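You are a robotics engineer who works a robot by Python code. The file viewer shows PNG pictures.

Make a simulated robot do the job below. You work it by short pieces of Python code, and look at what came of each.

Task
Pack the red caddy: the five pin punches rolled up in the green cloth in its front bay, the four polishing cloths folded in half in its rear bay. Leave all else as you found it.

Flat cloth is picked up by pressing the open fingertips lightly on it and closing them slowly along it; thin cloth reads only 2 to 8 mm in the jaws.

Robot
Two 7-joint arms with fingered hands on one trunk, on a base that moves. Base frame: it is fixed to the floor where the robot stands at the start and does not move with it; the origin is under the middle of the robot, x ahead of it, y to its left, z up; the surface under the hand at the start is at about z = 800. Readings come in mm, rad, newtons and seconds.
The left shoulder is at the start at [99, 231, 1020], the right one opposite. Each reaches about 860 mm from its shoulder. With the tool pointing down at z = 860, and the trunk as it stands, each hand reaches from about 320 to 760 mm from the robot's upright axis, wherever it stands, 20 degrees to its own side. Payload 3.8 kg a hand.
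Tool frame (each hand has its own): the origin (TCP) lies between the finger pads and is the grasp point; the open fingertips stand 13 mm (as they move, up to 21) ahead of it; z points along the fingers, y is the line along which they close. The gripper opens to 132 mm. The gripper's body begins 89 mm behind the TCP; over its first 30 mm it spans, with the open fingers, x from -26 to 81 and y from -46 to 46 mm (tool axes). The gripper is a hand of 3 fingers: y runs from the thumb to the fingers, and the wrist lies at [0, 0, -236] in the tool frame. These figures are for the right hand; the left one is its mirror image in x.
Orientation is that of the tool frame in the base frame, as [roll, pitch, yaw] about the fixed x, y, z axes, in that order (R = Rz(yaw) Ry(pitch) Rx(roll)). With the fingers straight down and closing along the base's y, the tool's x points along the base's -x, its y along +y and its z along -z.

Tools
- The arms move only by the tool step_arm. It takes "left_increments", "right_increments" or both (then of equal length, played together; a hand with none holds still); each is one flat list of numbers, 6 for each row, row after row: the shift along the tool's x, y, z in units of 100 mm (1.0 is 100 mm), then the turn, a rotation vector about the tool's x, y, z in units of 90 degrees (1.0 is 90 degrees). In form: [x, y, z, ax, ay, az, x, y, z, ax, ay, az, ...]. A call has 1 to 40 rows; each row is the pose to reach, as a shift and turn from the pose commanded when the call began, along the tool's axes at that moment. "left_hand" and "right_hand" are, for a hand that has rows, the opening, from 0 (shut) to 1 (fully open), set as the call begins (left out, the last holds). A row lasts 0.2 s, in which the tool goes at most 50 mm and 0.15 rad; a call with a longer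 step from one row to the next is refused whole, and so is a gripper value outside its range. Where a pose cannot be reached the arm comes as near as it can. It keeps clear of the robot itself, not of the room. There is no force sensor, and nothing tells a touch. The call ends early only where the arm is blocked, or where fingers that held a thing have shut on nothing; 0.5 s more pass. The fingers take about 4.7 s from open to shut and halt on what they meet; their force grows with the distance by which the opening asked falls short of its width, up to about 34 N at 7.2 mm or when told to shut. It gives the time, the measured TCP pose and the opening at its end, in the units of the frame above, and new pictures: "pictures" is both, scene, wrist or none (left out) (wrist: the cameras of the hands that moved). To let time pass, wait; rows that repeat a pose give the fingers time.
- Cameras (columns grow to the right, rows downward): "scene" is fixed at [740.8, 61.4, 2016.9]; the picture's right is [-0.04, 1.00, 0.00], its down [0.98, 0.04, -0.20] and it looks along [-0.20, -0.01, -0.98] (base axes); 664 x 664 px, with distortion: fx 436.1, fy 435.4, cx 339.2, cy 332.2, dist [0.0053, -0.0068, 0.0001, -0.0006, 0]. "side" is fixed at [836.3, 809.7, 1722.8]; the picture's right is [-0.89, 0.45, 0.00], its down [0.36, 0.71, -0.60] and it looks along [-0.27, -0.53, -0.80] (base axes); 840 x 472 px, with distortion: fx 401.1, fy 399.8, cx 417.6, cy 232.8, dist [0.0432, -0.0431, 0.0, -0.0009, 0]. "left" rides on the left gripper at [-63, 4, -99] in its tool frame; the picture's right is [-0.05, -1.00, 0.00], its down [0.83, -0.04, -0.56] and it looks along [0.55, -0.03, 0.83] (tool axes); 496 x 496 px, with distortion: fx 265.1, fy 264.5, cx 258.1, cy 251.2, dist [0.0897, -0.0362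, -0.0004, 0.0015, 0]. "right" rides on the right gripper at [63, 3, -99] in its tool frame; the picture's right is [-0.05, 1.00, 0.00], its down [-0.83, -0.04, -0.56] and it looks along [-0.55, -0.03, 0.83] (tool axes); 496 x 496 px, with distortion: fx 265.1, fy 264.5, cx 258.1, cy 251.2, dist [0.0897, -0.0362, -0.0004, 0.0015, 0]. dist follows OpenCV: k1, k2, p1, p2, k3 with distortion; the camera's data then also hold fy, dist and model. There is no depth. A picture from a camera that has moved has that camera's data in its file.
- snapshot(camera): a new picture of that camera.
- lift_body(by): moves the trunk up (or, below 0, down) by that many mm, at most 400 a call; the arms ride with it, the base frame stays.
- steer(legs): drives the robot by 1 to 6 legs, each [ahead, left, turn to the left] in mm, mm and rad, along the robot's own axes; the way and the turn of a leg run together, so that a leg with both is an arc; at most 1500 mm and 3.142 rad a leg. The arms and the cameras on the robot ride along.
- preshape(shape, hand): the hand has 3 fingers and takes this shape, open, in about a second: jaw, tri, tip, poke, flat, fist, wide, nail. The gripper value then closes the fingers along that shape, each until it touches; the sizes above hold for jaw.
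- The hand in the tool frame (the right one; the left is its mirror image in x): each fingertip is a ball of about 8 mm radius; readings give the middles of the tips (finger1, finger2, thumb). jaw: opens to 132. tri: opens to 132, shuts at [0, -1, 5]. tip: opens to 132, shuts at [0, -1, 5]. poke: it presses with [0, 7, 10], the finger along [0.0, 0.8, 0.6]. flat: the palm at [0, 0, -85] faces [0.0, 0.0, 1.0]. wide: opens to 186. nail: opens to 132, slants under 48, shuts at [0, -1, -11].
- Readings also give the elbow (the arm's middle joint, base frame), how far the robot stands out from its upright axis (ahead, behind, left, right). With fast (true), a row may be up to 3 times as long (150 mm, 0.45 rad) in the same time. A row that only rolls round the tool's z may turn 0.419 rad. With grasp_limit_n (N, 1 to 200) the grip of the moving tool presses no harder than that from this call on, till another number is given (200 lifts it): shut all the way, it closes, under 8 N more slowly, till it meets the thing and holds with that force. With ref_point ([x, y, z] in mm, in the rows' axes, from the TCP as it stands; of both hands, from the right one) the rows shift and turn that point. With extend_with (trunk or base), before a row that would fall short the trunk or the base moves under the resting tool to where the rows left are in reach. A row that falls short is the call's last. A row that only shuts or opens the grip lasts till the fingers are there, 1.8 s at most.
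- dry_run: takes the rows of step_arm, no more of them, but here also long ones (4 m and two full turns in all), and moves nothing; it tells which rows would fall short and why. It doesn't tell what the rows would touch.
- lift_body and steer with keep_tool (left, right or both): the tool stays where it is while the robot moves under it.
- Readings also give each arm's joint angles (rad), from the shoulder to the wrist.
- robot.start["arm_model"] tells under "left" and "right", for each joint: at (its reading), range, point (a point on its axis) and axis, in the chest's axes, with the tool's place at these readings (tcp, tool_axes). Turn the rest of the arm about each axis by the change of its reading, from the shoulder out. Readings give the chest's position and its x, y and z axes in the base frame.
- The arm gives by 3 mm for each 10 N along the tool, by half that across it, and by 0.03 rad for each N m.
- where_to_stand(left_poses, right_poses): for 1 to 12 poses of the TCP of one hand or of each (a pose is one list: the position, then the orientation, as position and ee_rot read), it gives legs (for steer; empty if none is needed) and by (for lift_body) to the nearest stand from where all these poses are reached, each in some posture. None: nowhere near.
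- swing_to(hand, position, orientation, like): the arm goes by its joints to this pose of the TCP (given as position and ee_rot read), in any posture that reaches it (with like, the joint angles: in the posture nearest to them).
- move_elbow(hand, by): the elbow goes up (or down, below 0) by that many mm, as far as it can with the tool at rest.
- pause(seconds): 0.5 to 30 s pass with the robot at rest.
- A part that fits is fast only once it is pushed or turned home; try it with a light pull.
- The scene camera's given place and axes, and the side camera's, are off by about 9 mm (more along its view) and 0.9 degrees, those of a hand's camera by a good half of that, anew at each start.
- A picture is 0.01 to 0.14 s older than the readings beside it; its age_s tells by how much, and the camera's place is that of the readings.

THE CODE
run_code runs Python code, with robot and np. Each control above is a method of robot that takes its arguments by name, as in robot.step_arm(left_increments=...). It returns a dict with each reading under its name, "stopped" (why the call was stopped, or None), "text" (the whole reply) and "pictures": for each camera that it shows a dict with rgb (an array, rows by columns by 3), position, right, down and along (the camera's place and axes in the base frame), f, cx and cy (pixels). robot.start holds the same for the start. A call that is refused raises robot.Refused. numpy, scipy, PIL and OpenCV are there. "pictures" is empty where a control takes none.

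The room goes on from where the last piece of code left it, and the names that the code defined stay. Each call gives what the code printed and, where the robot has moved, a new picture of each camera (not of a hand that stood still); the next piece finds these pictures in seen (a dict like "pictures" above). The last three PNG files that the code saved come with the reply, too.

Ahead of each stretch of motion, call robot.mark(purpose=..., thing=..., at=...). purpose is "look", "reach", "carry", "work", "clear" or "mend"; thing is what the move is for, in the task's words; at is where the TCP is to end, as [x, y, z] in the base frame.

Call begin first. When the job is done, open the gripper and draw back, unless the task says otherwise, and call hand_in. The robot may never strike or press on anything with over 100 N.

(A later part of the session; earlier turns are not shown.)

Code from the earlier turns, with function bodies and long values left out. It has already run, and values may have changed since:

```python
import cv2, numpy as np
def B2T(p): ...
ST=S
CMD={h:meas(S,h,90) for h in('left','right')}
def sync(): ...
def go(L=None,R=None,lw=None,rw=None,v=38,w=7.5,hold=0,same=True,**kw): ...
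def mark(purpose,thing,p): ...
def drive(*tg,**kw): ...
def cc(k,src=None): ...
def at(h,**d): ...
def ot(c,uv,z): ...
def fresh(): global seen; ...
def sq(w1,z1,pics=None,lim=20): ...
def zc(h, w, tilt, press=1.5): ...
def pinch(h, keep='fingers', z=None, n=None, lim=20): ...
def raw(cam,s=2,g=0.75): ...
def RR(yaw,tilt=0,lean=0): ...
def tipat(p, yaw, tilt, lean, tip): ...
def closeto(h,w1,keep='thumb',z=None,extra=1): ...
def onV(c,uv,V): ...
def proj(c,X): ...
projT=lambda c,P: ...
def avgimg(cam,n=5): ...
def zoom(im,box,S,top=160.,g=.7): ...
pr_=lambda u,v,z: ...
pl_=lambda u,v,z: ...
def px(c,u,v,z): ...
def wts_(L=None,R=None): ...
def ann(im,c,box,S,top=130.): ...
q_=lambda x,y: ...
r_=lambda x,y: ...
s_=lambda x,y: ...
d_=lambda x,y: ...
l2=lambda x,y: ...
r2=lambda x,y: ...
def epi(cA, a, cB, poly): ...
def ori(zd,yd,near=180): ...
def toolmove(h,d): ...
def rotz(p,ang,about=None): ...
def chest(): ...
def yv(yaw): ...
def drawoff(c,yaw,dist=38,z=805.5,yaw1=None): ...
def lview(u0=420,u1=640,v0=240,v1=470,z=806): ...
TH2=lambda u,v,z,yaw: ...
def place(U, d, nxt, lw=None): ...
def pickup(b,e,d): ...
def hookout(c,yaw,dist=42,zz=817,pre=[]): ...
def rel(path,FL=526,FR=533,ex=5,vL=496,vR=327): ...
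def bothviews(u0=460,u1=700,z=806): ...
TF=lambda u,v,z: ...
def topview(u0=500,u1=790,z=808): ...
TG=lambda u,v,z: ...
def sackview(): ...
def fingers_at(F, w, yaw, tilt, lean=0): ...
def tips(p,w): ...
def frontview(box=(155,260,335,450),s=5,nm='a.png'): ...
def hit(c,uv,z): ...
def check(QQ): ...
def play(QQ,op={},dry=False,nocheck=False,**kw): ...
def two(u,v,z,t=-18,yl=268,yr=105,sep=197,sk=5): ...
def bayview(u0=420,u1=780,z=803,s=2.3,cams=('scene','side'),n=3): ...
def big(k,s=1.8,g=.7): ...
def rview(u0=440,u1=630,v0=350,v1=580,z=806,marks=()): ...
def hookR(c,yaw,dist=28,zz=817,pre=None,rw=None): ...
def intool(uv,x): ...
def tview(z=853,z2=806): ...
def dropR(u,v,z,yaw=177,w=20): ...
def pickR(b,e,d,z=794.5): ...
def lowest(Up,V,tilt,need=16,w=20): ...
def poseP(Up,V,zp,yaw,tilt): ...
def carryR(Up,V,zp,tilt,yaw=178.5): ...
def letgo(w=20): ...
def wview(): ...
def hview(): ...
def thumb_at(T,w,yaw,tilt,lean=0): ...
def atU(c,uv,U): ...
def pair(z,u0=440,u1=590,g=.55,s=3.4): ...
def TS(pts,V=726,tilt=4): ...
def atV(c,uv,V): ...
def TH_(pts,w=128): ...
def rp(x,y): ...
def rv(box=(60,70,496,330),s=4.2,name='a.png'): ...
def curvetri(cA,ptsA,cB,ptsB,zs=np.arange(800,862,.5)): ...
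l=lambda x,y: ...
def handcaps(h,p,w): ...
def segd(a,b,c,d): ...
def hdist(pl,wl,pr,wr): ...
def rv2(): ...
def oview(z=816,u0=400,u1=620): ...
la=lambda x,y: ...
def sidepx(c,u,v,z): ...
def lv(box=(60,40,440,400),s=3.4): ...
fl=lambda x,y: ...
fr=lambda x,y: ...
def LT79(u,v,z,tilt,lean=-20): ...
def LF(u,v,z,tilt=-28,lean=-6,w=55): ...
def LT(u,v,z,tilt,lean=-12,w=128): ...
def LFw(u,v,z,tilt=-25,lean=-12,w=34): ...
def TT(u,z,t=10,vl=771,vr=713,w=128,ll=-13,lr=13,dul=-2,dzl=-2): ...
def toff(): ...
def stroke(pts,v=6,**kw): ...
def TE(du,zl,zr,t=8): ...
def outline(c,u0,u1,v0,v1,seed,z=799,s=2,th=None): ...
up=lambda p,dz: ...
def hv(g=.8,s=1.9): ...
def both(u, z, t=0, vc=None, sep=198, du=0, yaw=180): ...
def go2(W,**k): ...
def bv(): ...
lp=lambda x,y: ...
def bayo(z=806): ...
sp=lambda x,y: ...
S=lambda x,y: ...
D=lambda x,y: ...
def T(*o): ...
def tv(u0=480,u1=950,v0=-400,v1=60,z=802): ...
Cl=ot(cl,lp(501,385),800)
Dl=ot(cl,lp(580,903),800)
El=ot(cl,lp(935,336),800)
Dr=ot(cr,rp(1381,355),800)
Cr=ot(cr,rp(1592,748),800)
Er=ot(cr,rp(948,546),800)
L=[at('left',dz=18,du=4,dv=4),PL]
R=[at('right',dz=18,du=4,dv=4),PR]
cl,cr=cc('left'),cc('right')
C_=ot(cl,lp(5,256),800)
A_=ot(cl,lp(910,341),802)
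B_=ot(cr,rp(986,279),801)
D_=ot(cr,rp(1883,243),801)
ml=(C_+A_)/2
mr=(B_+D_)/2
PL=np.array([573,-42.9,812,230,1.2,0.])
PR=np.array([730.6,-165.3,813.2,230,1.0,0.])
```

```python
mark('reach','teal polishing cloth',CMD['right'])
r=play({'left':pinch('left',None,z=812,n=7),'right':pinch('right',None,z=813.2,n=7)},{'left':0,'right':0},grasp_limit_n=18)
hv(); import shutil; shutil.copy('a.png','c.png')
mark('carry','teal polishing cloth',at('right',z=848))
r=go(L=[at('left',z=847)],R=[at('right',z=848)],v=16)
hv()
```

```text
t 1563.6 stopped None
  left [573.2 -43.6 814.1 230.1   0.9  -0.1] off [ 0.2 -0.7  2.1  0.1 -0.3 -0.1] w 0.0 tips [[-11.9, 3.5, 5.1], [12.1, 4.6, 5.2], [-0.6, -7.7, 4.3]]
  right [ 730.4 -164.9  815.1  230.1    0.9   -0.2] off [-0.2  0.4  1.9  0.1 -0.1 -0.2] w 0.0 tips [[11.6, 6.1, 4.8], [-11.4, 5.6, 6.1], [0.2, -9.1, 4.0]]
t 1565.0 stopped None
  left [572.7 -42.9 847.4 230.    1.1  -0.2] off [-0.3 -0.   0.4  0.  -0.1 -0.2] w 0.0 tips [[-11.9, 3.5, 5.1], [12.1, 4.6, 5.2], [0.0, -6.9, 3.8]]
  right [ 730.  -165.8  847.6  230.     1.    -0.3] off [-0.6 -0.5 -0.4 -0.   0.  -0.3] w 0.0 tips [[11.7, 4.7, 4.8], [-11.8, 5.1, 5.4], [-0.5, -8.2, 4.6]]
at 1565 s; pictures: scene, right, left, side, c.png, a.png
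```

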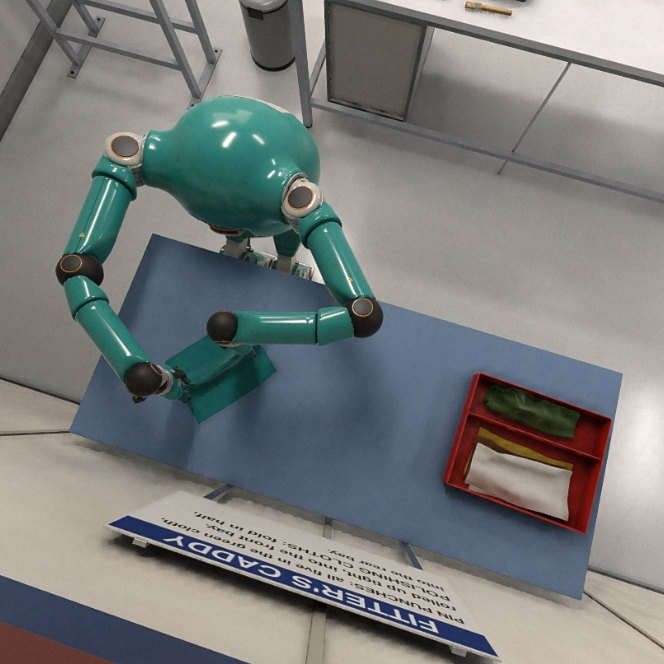

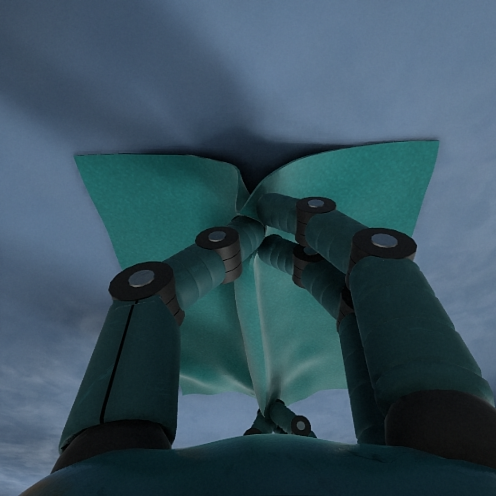

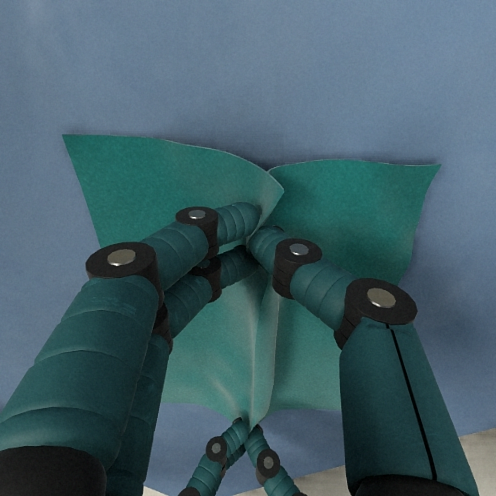

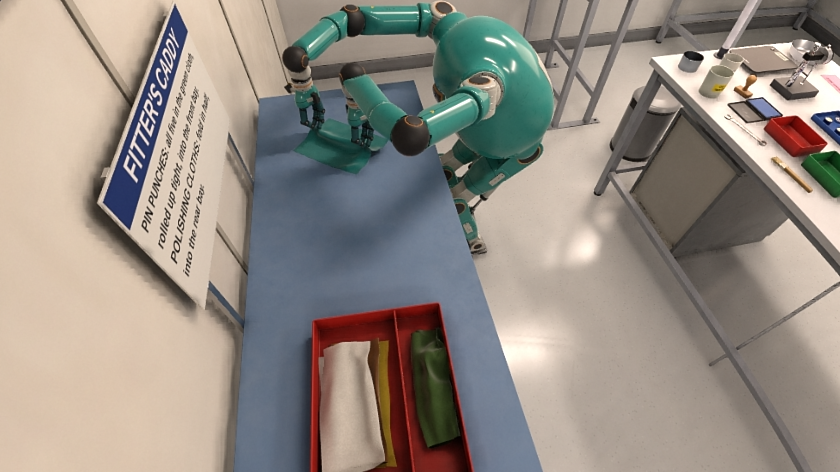

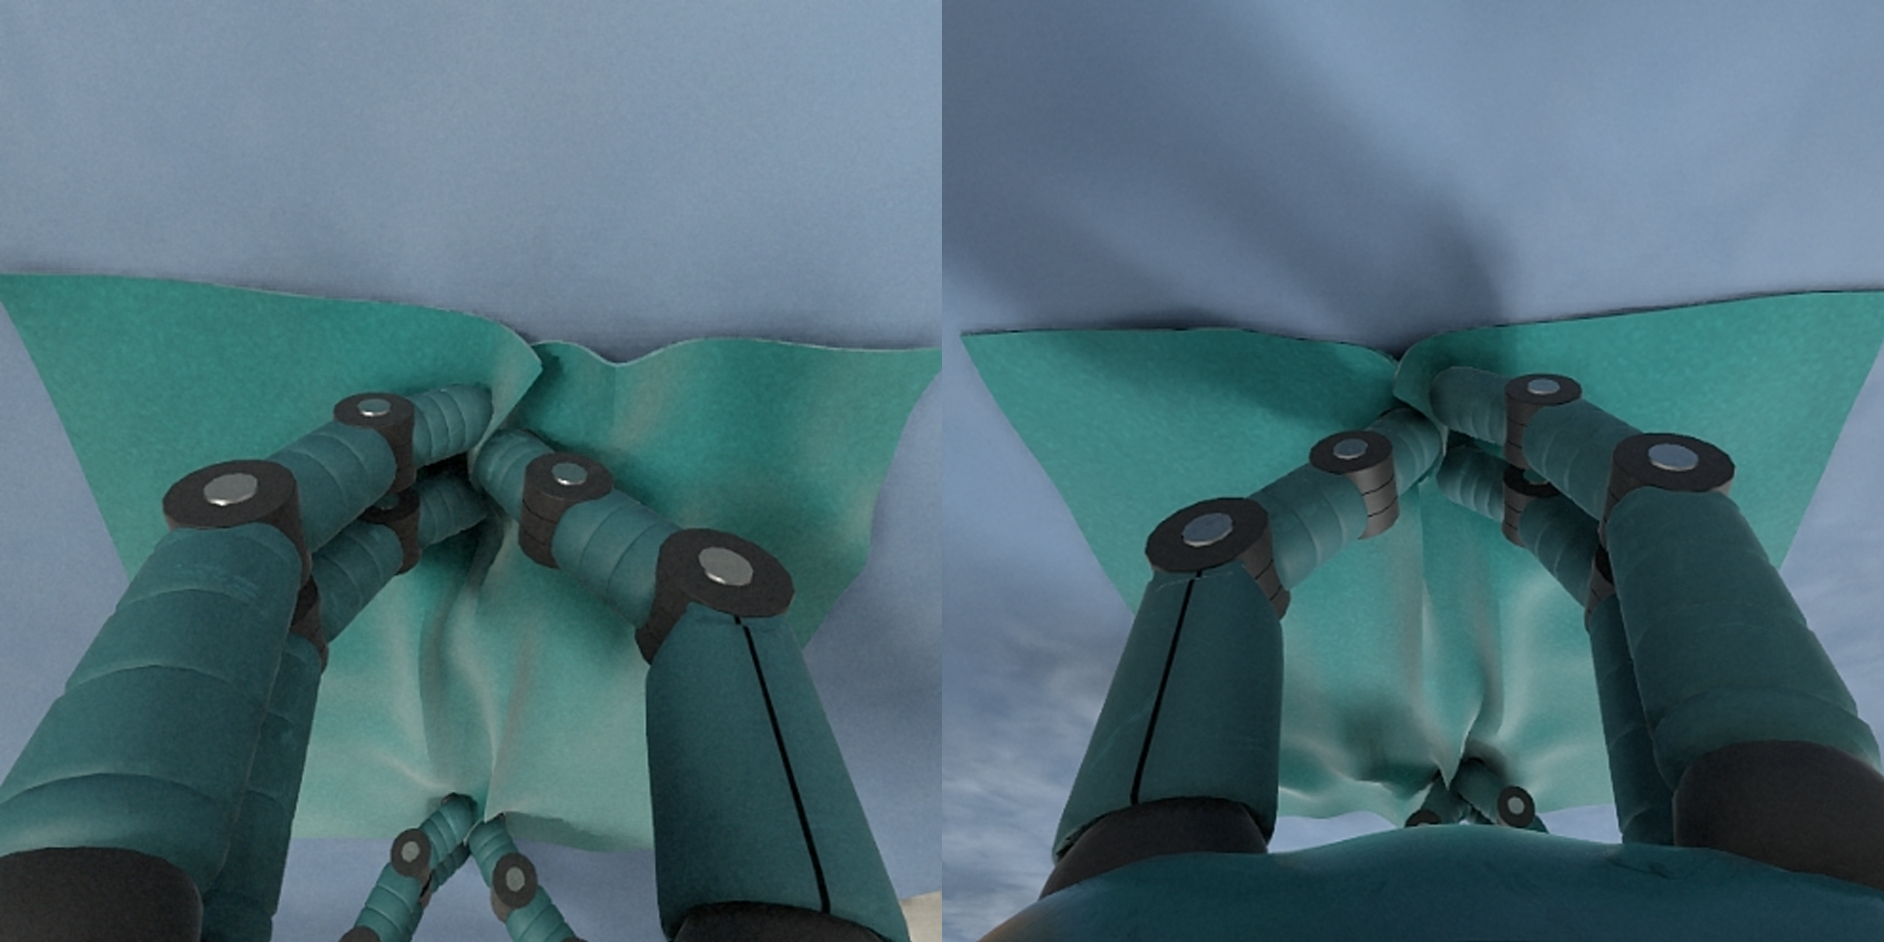

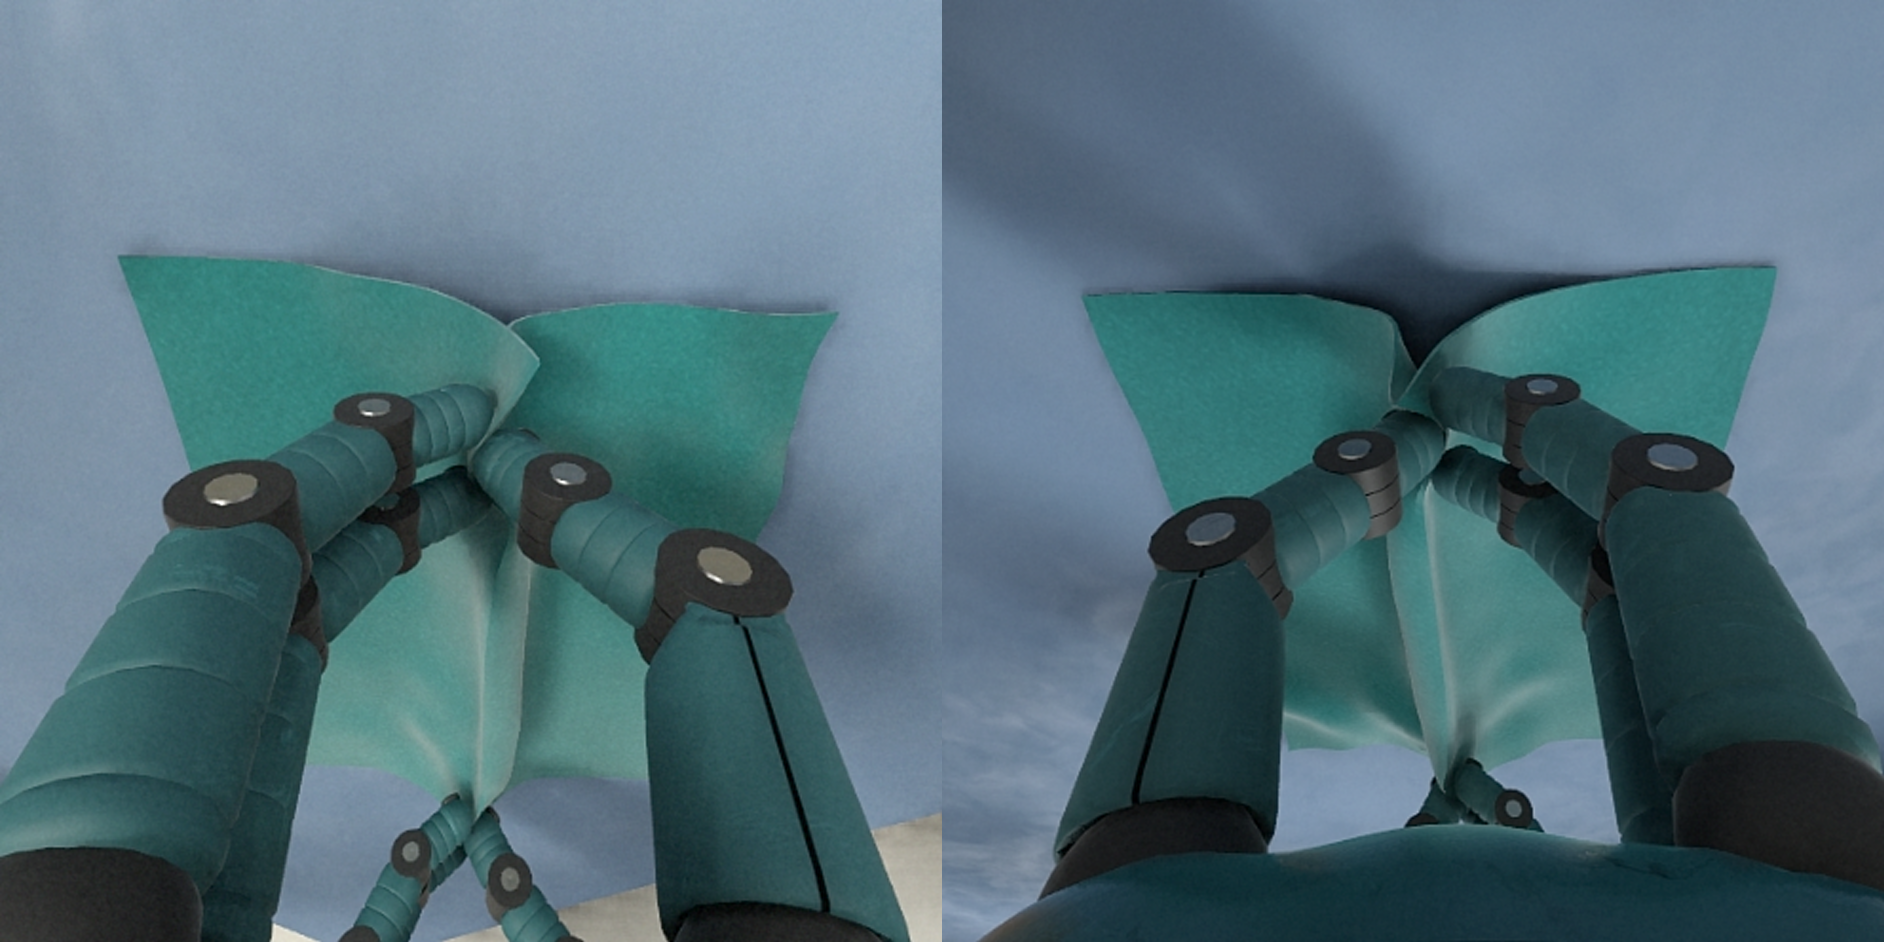

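```python
cl,cr=cc('left'),cc('right')
y=np.array([np.cos(np.radians(50)),np.sin(np.radians(50))]); x=np.array([y[1],-y[0]])
for h,c,pp in(('left',cl,[lp(118,255),lp(838,312)]),('right',cr,[rp(1777,267),rp(1083,295)])):
    for p in pp:
        d=ot(c,p,801)[:2]-B2T(np.array(ST[h+'_position']))[:2]; print(h,(d@y).round(1),(d@x).round(1))
bayo(825)
```

```text
left -96.9 -31.5
left 95.4 -27.7
right -95.9 25.2
right 97.5 28.6
at 1565 s; pictures: b.png
```

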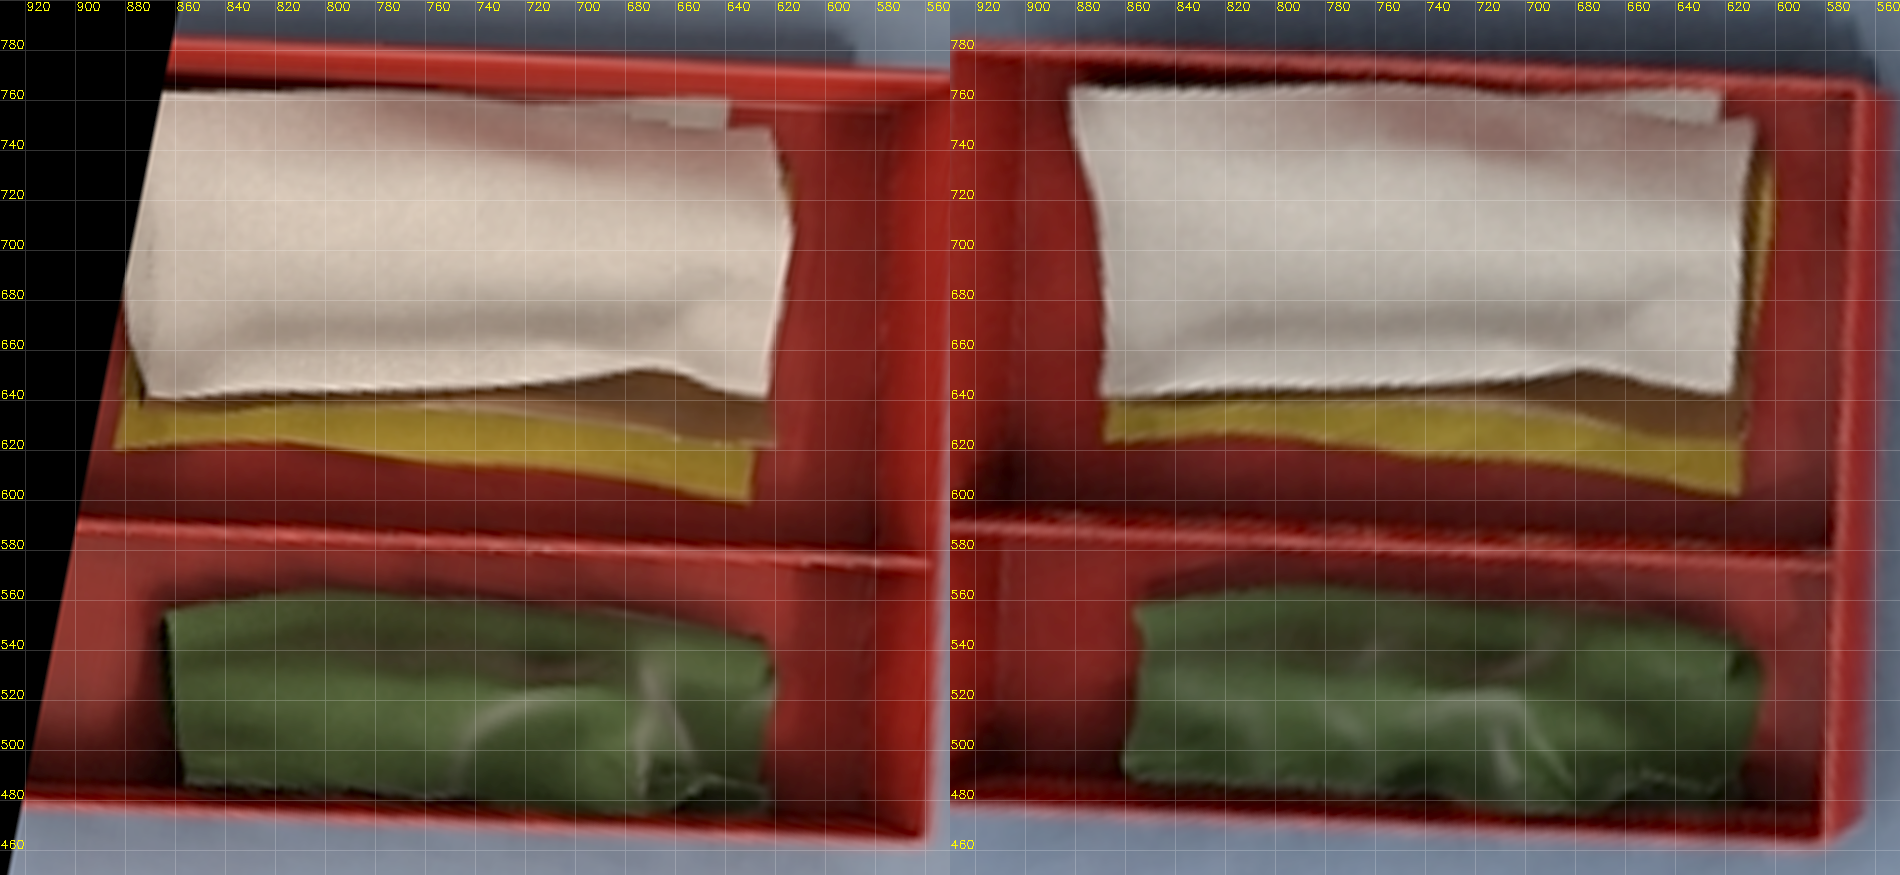

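```python
def pair(cu,cv,z,yaw,t,sep,du=0):
    a=np.radians(yaw-180); l=np.array([-np.sin(a),np.cos(a)])
    c=np.array([cu,cv]); return np.r_[c+l*sep/2+[du/2,0],z,yaw,t,0.],np.r_[c-l*sep/2-[du/2,0],z+.5,yaw,t,0.]
print(pair(651.8,-104.1,847,232.2,1,199.6),CMD)
W=[pair(652,-104,895,231,0,198.5),pair(664,-110,945,223,-4,197),pair(700,-136,980,208,-11,195.5),pair(752,-172,996,192,-18,194),pair(805,-201,1000,180,-22,193)]
mark('carry','teal polishing cloth',(640,643,850))
go2(W,v=30,w=6,dry=True)
r=go2(W,v=30,w=6)
hv()
```

```text
(array([572.94252976, -42.93187605, 847.        , 232.2       ,   1.        ,   0.        ]), array([ 730.65747024, -165.26812395,  847.5       ,  232.2       ,    1.        ,    0.        ])) {'left': array([573. , -42.9, 847. , 230. ,   1.2,   0. ]), 'right': array([ 730.6, -165.3,  848. ,  230. ,    1. ,    0. ])}
14 rows: every row is in reach
left fingertips at the last pose, as now bent (base frame): [[747.0, -306.0, 994.0], [741.0, -329.0, 994.0], [754.0, -320.0, 999.0]]
right fingertips at the last pose, as now bent (base frame): [[689.0, -514.0, 994.0], [695.0, -491.0, 994.0], [703.0, -505.0, 1000.0]]
t 1568.2 stopped None
  left [ 804.7 -104.6  999.8  180.   -21.9    0.2] off [-0.3 -0.1 -0.2 -0.   0.1  0.2] w 0.0 tips [[-11.9, 3.5, 5.1], [12.1, 4.6, 5.2], [0.0, -6.9, 3.8]]
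  right [ 804.4 -297.2 1000.9  179.9  -22.2    0.1] off [-0.6  0.3  0.4 -0.1 -0.2  0.1] w 0.0 tips [[11.7, 4.7, 4.8], [-11.8, 5.1, 5.4], [0.1, -6.2, 3.9]]
at 1569 s; pictures: scene, right, left, side, a.png
```

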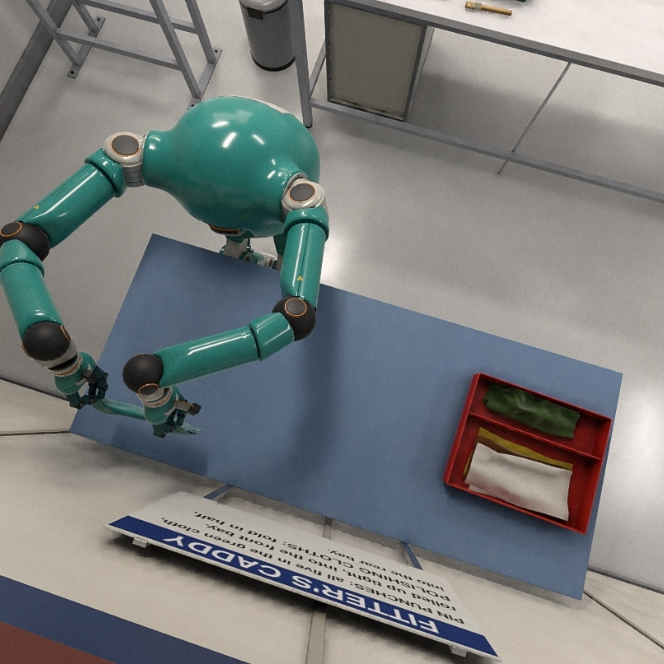

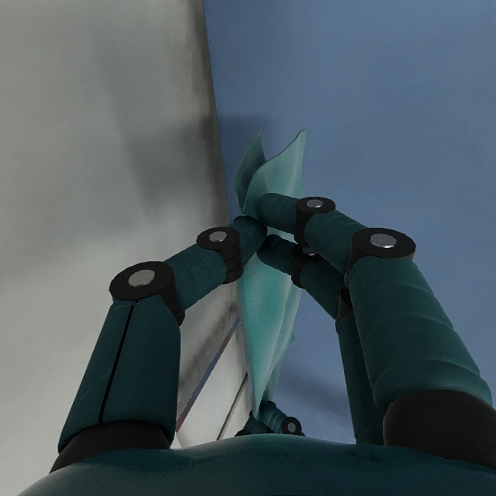

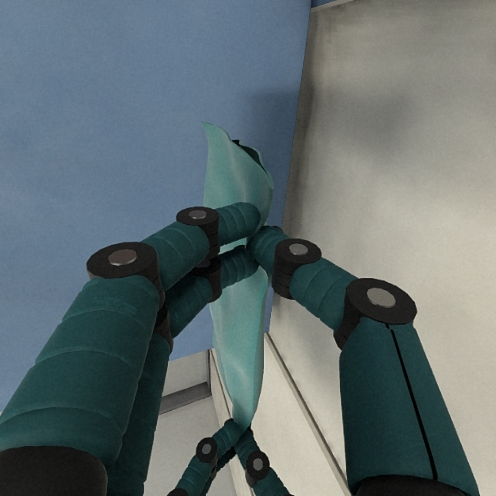

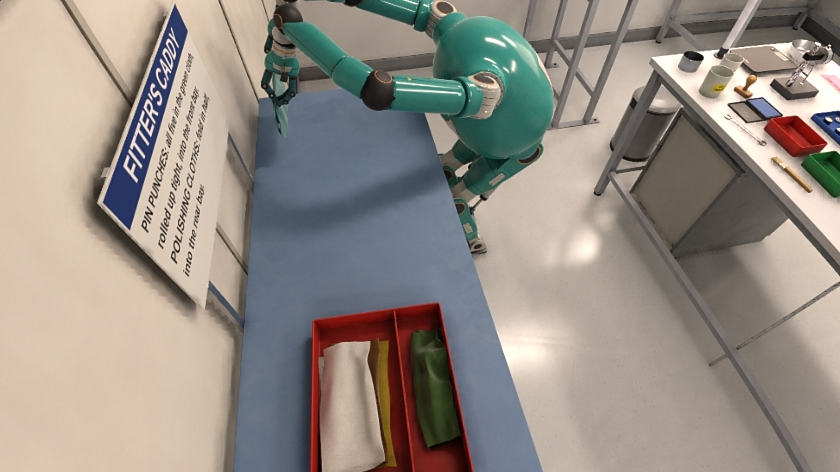

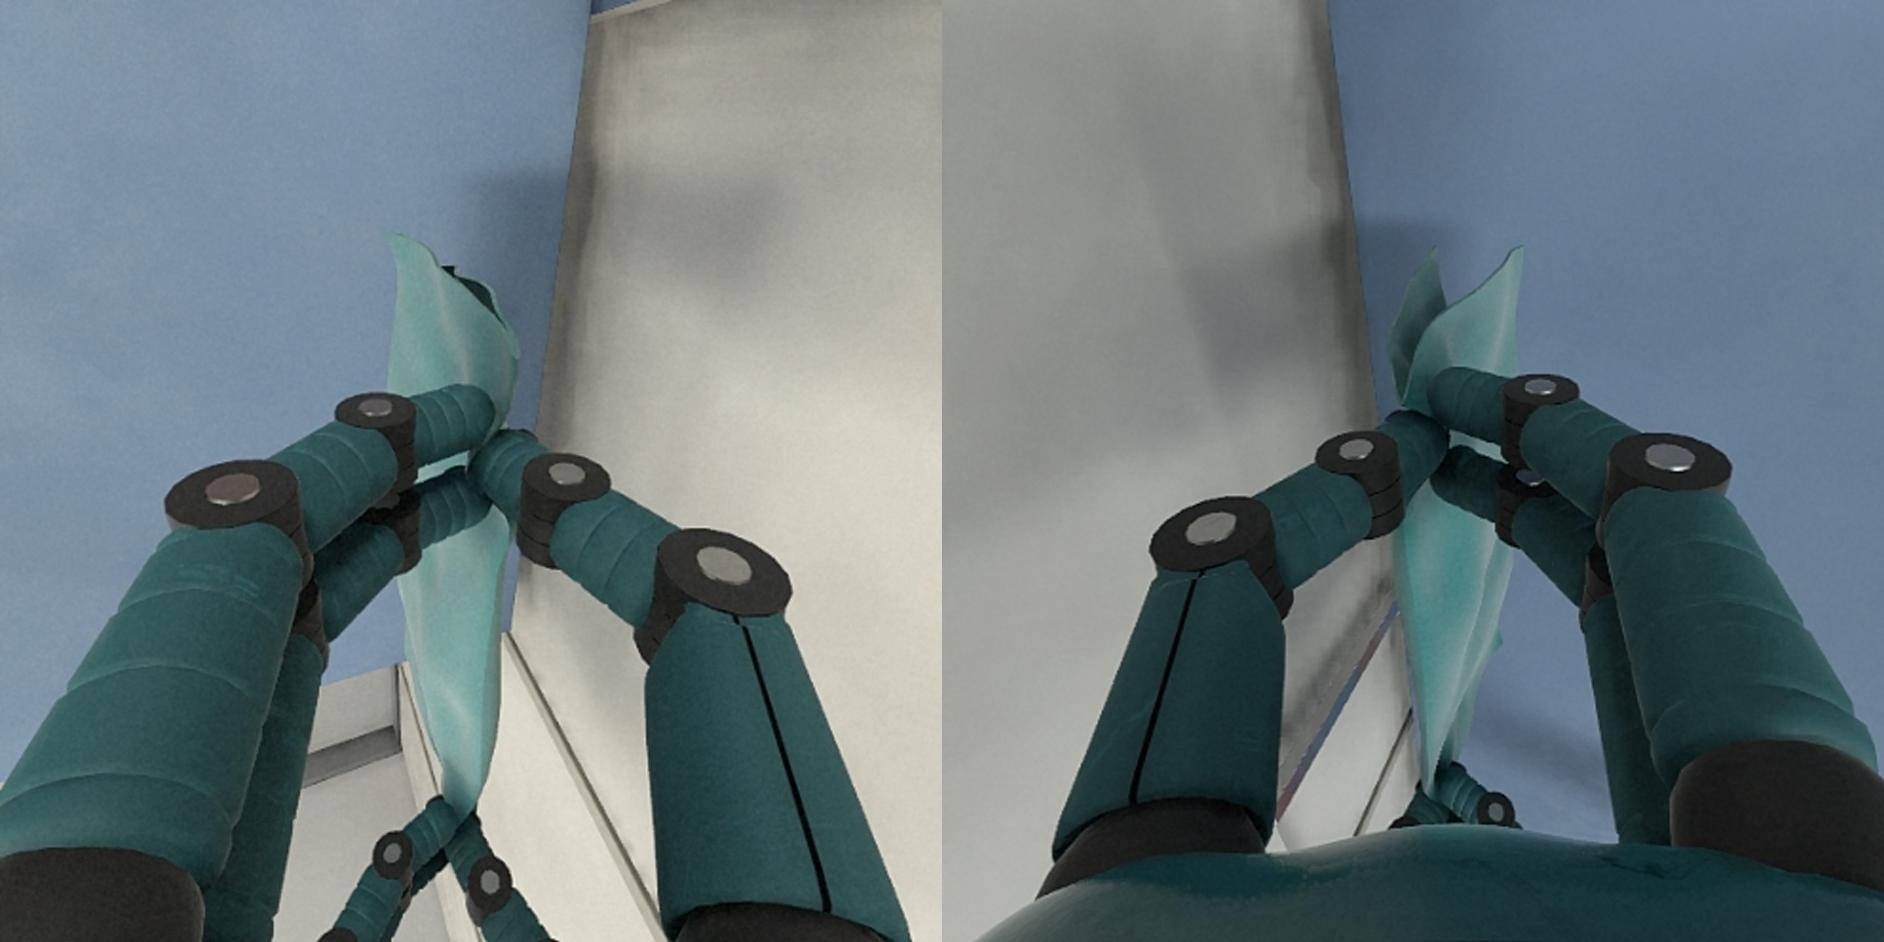

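```python
mark('carry','teal polishing cloth',(790,643,1000))
r=drive((114,737,0))
print(CMD)
hv(); bv()
```

```text
stand [118.9 753.1  -0.5]
t 1577.6 stopped None
  left [795.  845.2 999.9 179.2 -22.   -0.1] off [0. 0. 0. 0. 0. 0.] w 0.0 tips [[-11.9, 3.5, 5.1], [12.1, 4.6, 5.2], [0.0, -6.9, 3.8]]
  right [ 791.8  652.2 1001.   179.   -22.1   -0.4] off [0. 0. 0. 0. 0. 0.] w 0.0 tips [[11.7, 4.7, 4.8], [-11.8, 5.1, 5.4], [0.1, -6.2, 3.9]]
{'left': array([794.98174261, 845.17846572, 999.9       , 179.16674136, -21.97920393,  -0.08915913]), 'right': array([ 791.82835935,  652.17311301, 1001.        ,  179.04074574,  -22.08957231,   -0.38934879])}
at 1578 s; pictures: scene, right, left, side, a.png, b.png
```

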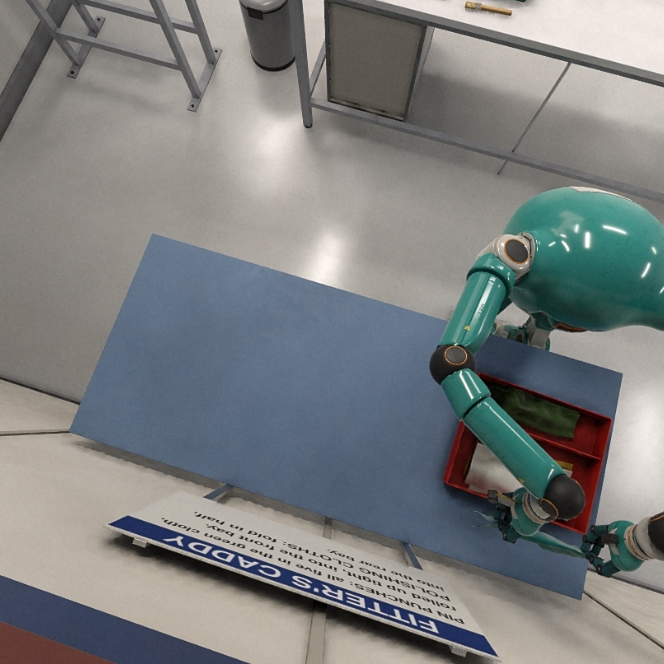

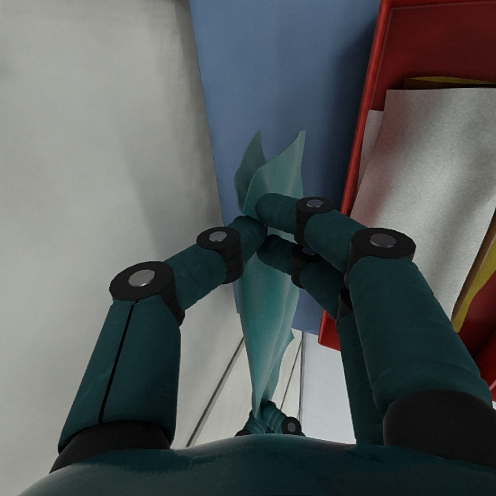

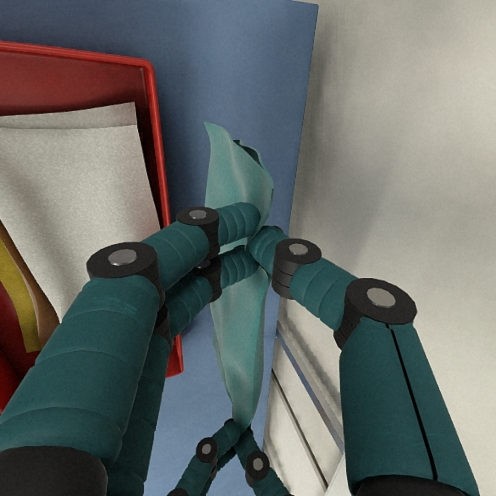

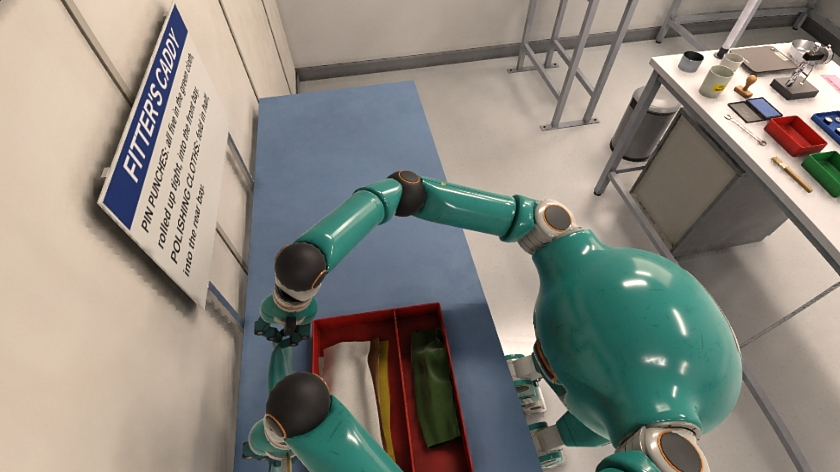

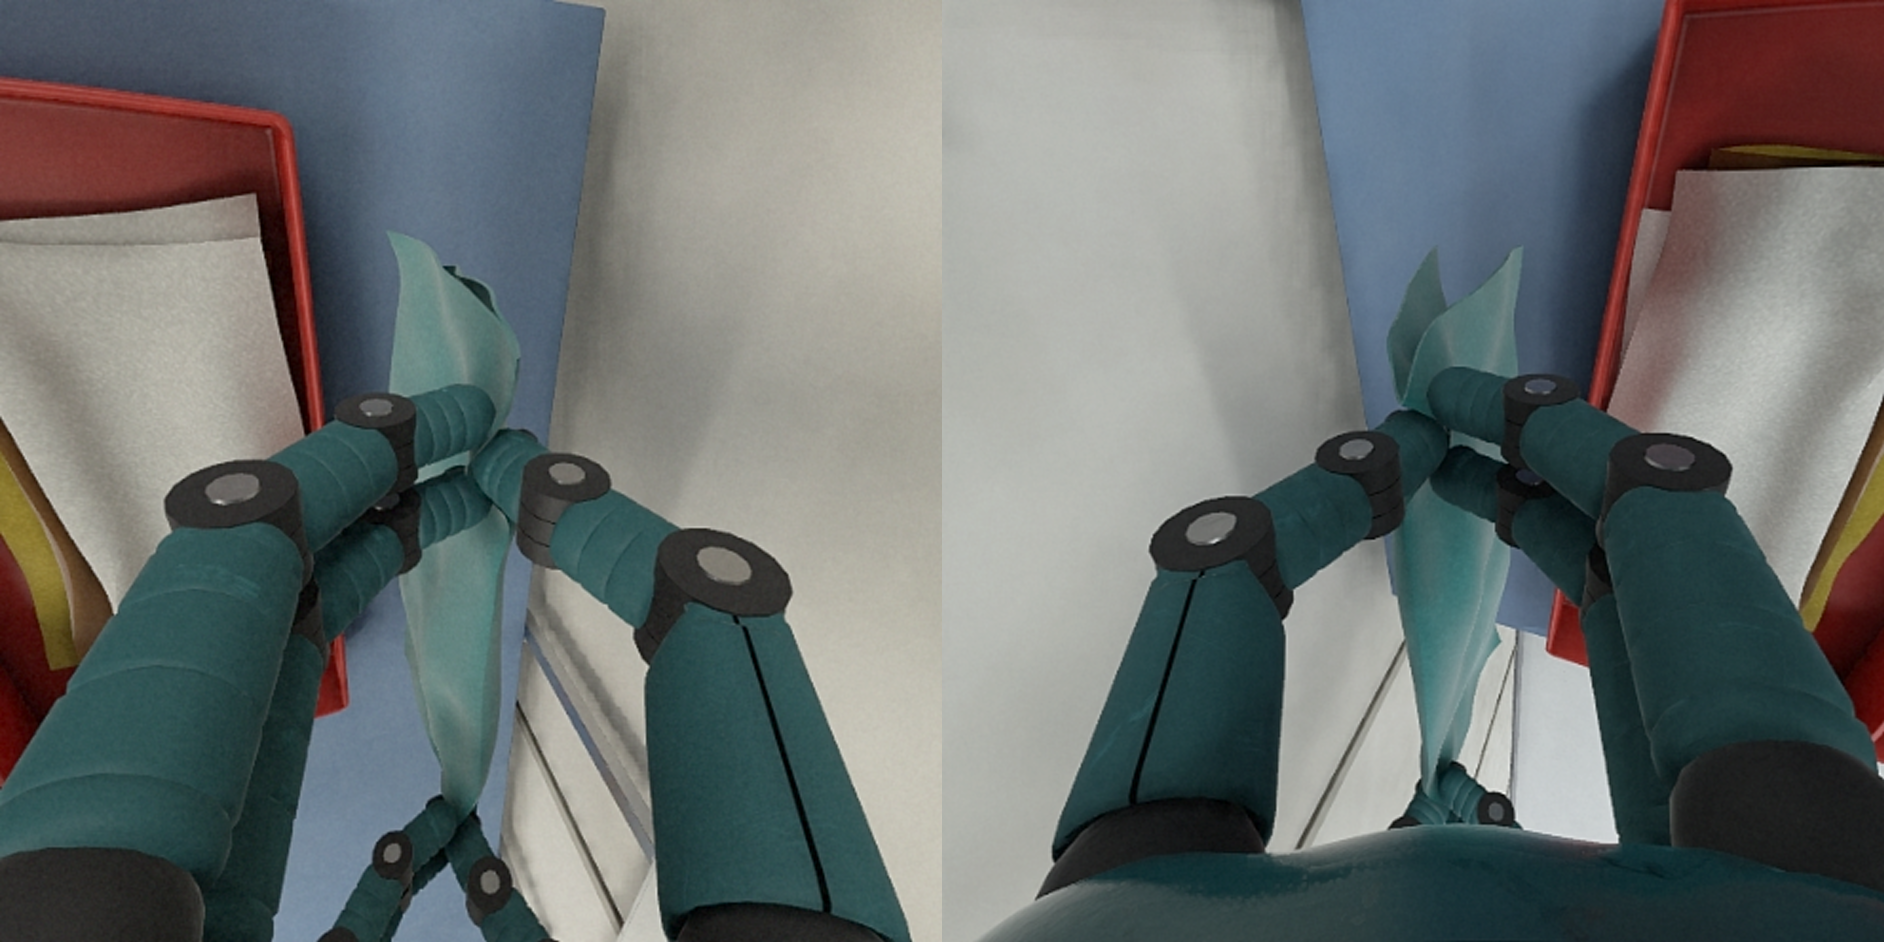

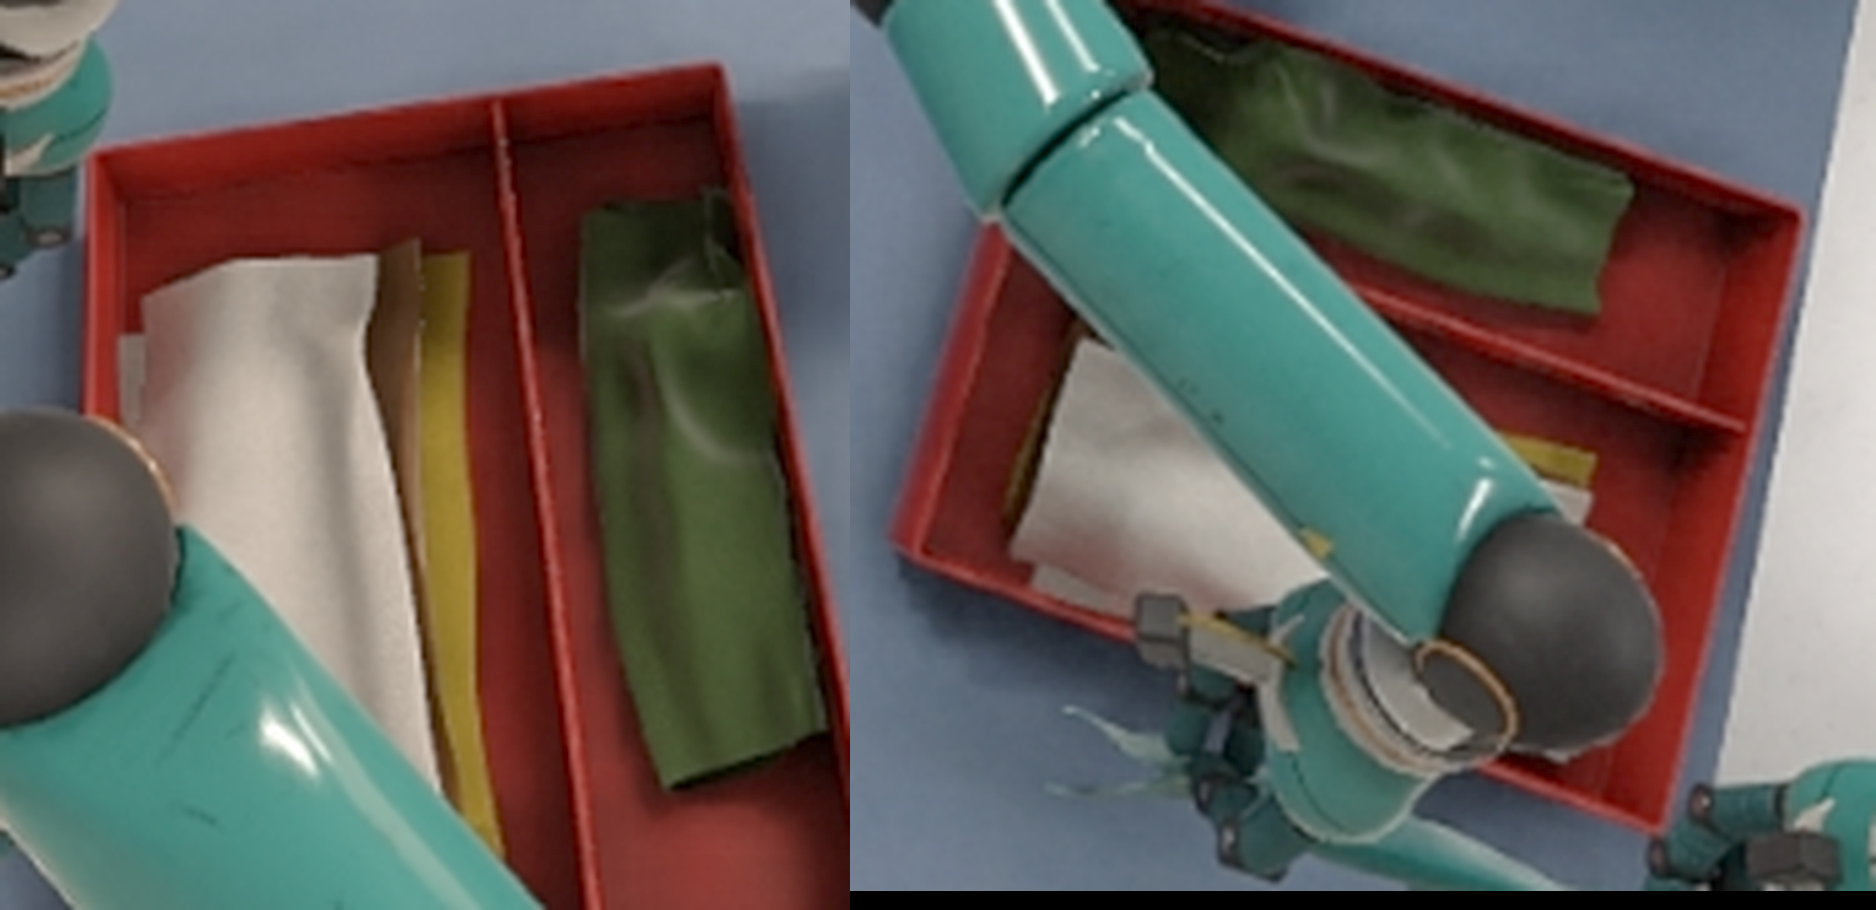

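```python
cl,cr=cc('left'),cc('right')
print('L rim',ot(cl,lp(284,120),852),ot(cl,lp(316,420),852),ot(cl,lp(345,710),852),ot(cl,lp(5,84),852))
print('R rim',ot(cr,rp(1672,3),852),ot(cr,rp(1598,400),852),ot(cr,rp(1551,648),852))
print('white L', T((cl,lp(259,237)),(cc('scene'),(0,0))) if False else '', ot(cl,lp(259,237),825),ot(cl,lp(256,193),820),' R',ot(cr,rp(1676,171),825),ot(cr,rp(1643,208),820))
```

```text
L rim [774.6 907.8 852. ] [766.5 789.2 852. ] [753.2 550.  852. ] [696.6 912.8 852. ]
R rim [761.9 561.  852. ] [767.6 703.3 852. ] [779.4 899.7 852. ]
white L  [758.2 866.1 825. ] [760.7 882.1 820. ]  R [751.6 610.2 825. ] [762.3 623.7 820. ]
at 1578 s; pictures: none, as the robot has not moved
```

```python
k=dict(vc=741,du=4,yaw=177,sep=193)
W=[both(795,960,-24,**k),both(760,938,-23,**k),both(720,916,-20,**k),both(692,892,-18,**k),both(664,870,-16,**k),both(640,858,-15,**k)]
mark('carry','teal polishing cloth',W[-1][1])
r=go2(W,v=20)
hv(); bv()
```

```text
t 1580.9 stopped None
  left [641.9 837.2 857.4 177.1 -15.   -0.1] off [-0.1 -0.3 -0.6  0.1 -0.  -0.1] w 0.0 tips [[-11.9, 3.5, 5.1], [12.1, 4.6, 5.2], [0.0, -6.9, 3.8]]
  right [638.  644.3 858.1 177.  -14.9   0. ] off [-0.  -0.2  0.1  0.   0.1  0. ] w 0.0 tips [[11.7, 4.7, 4.8], [-11.8, 5.1, 5.4], [0.1, -6.2, 3.9]]
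at 1581 s; pictures: scene, right, left, side, a.png, b.png
```

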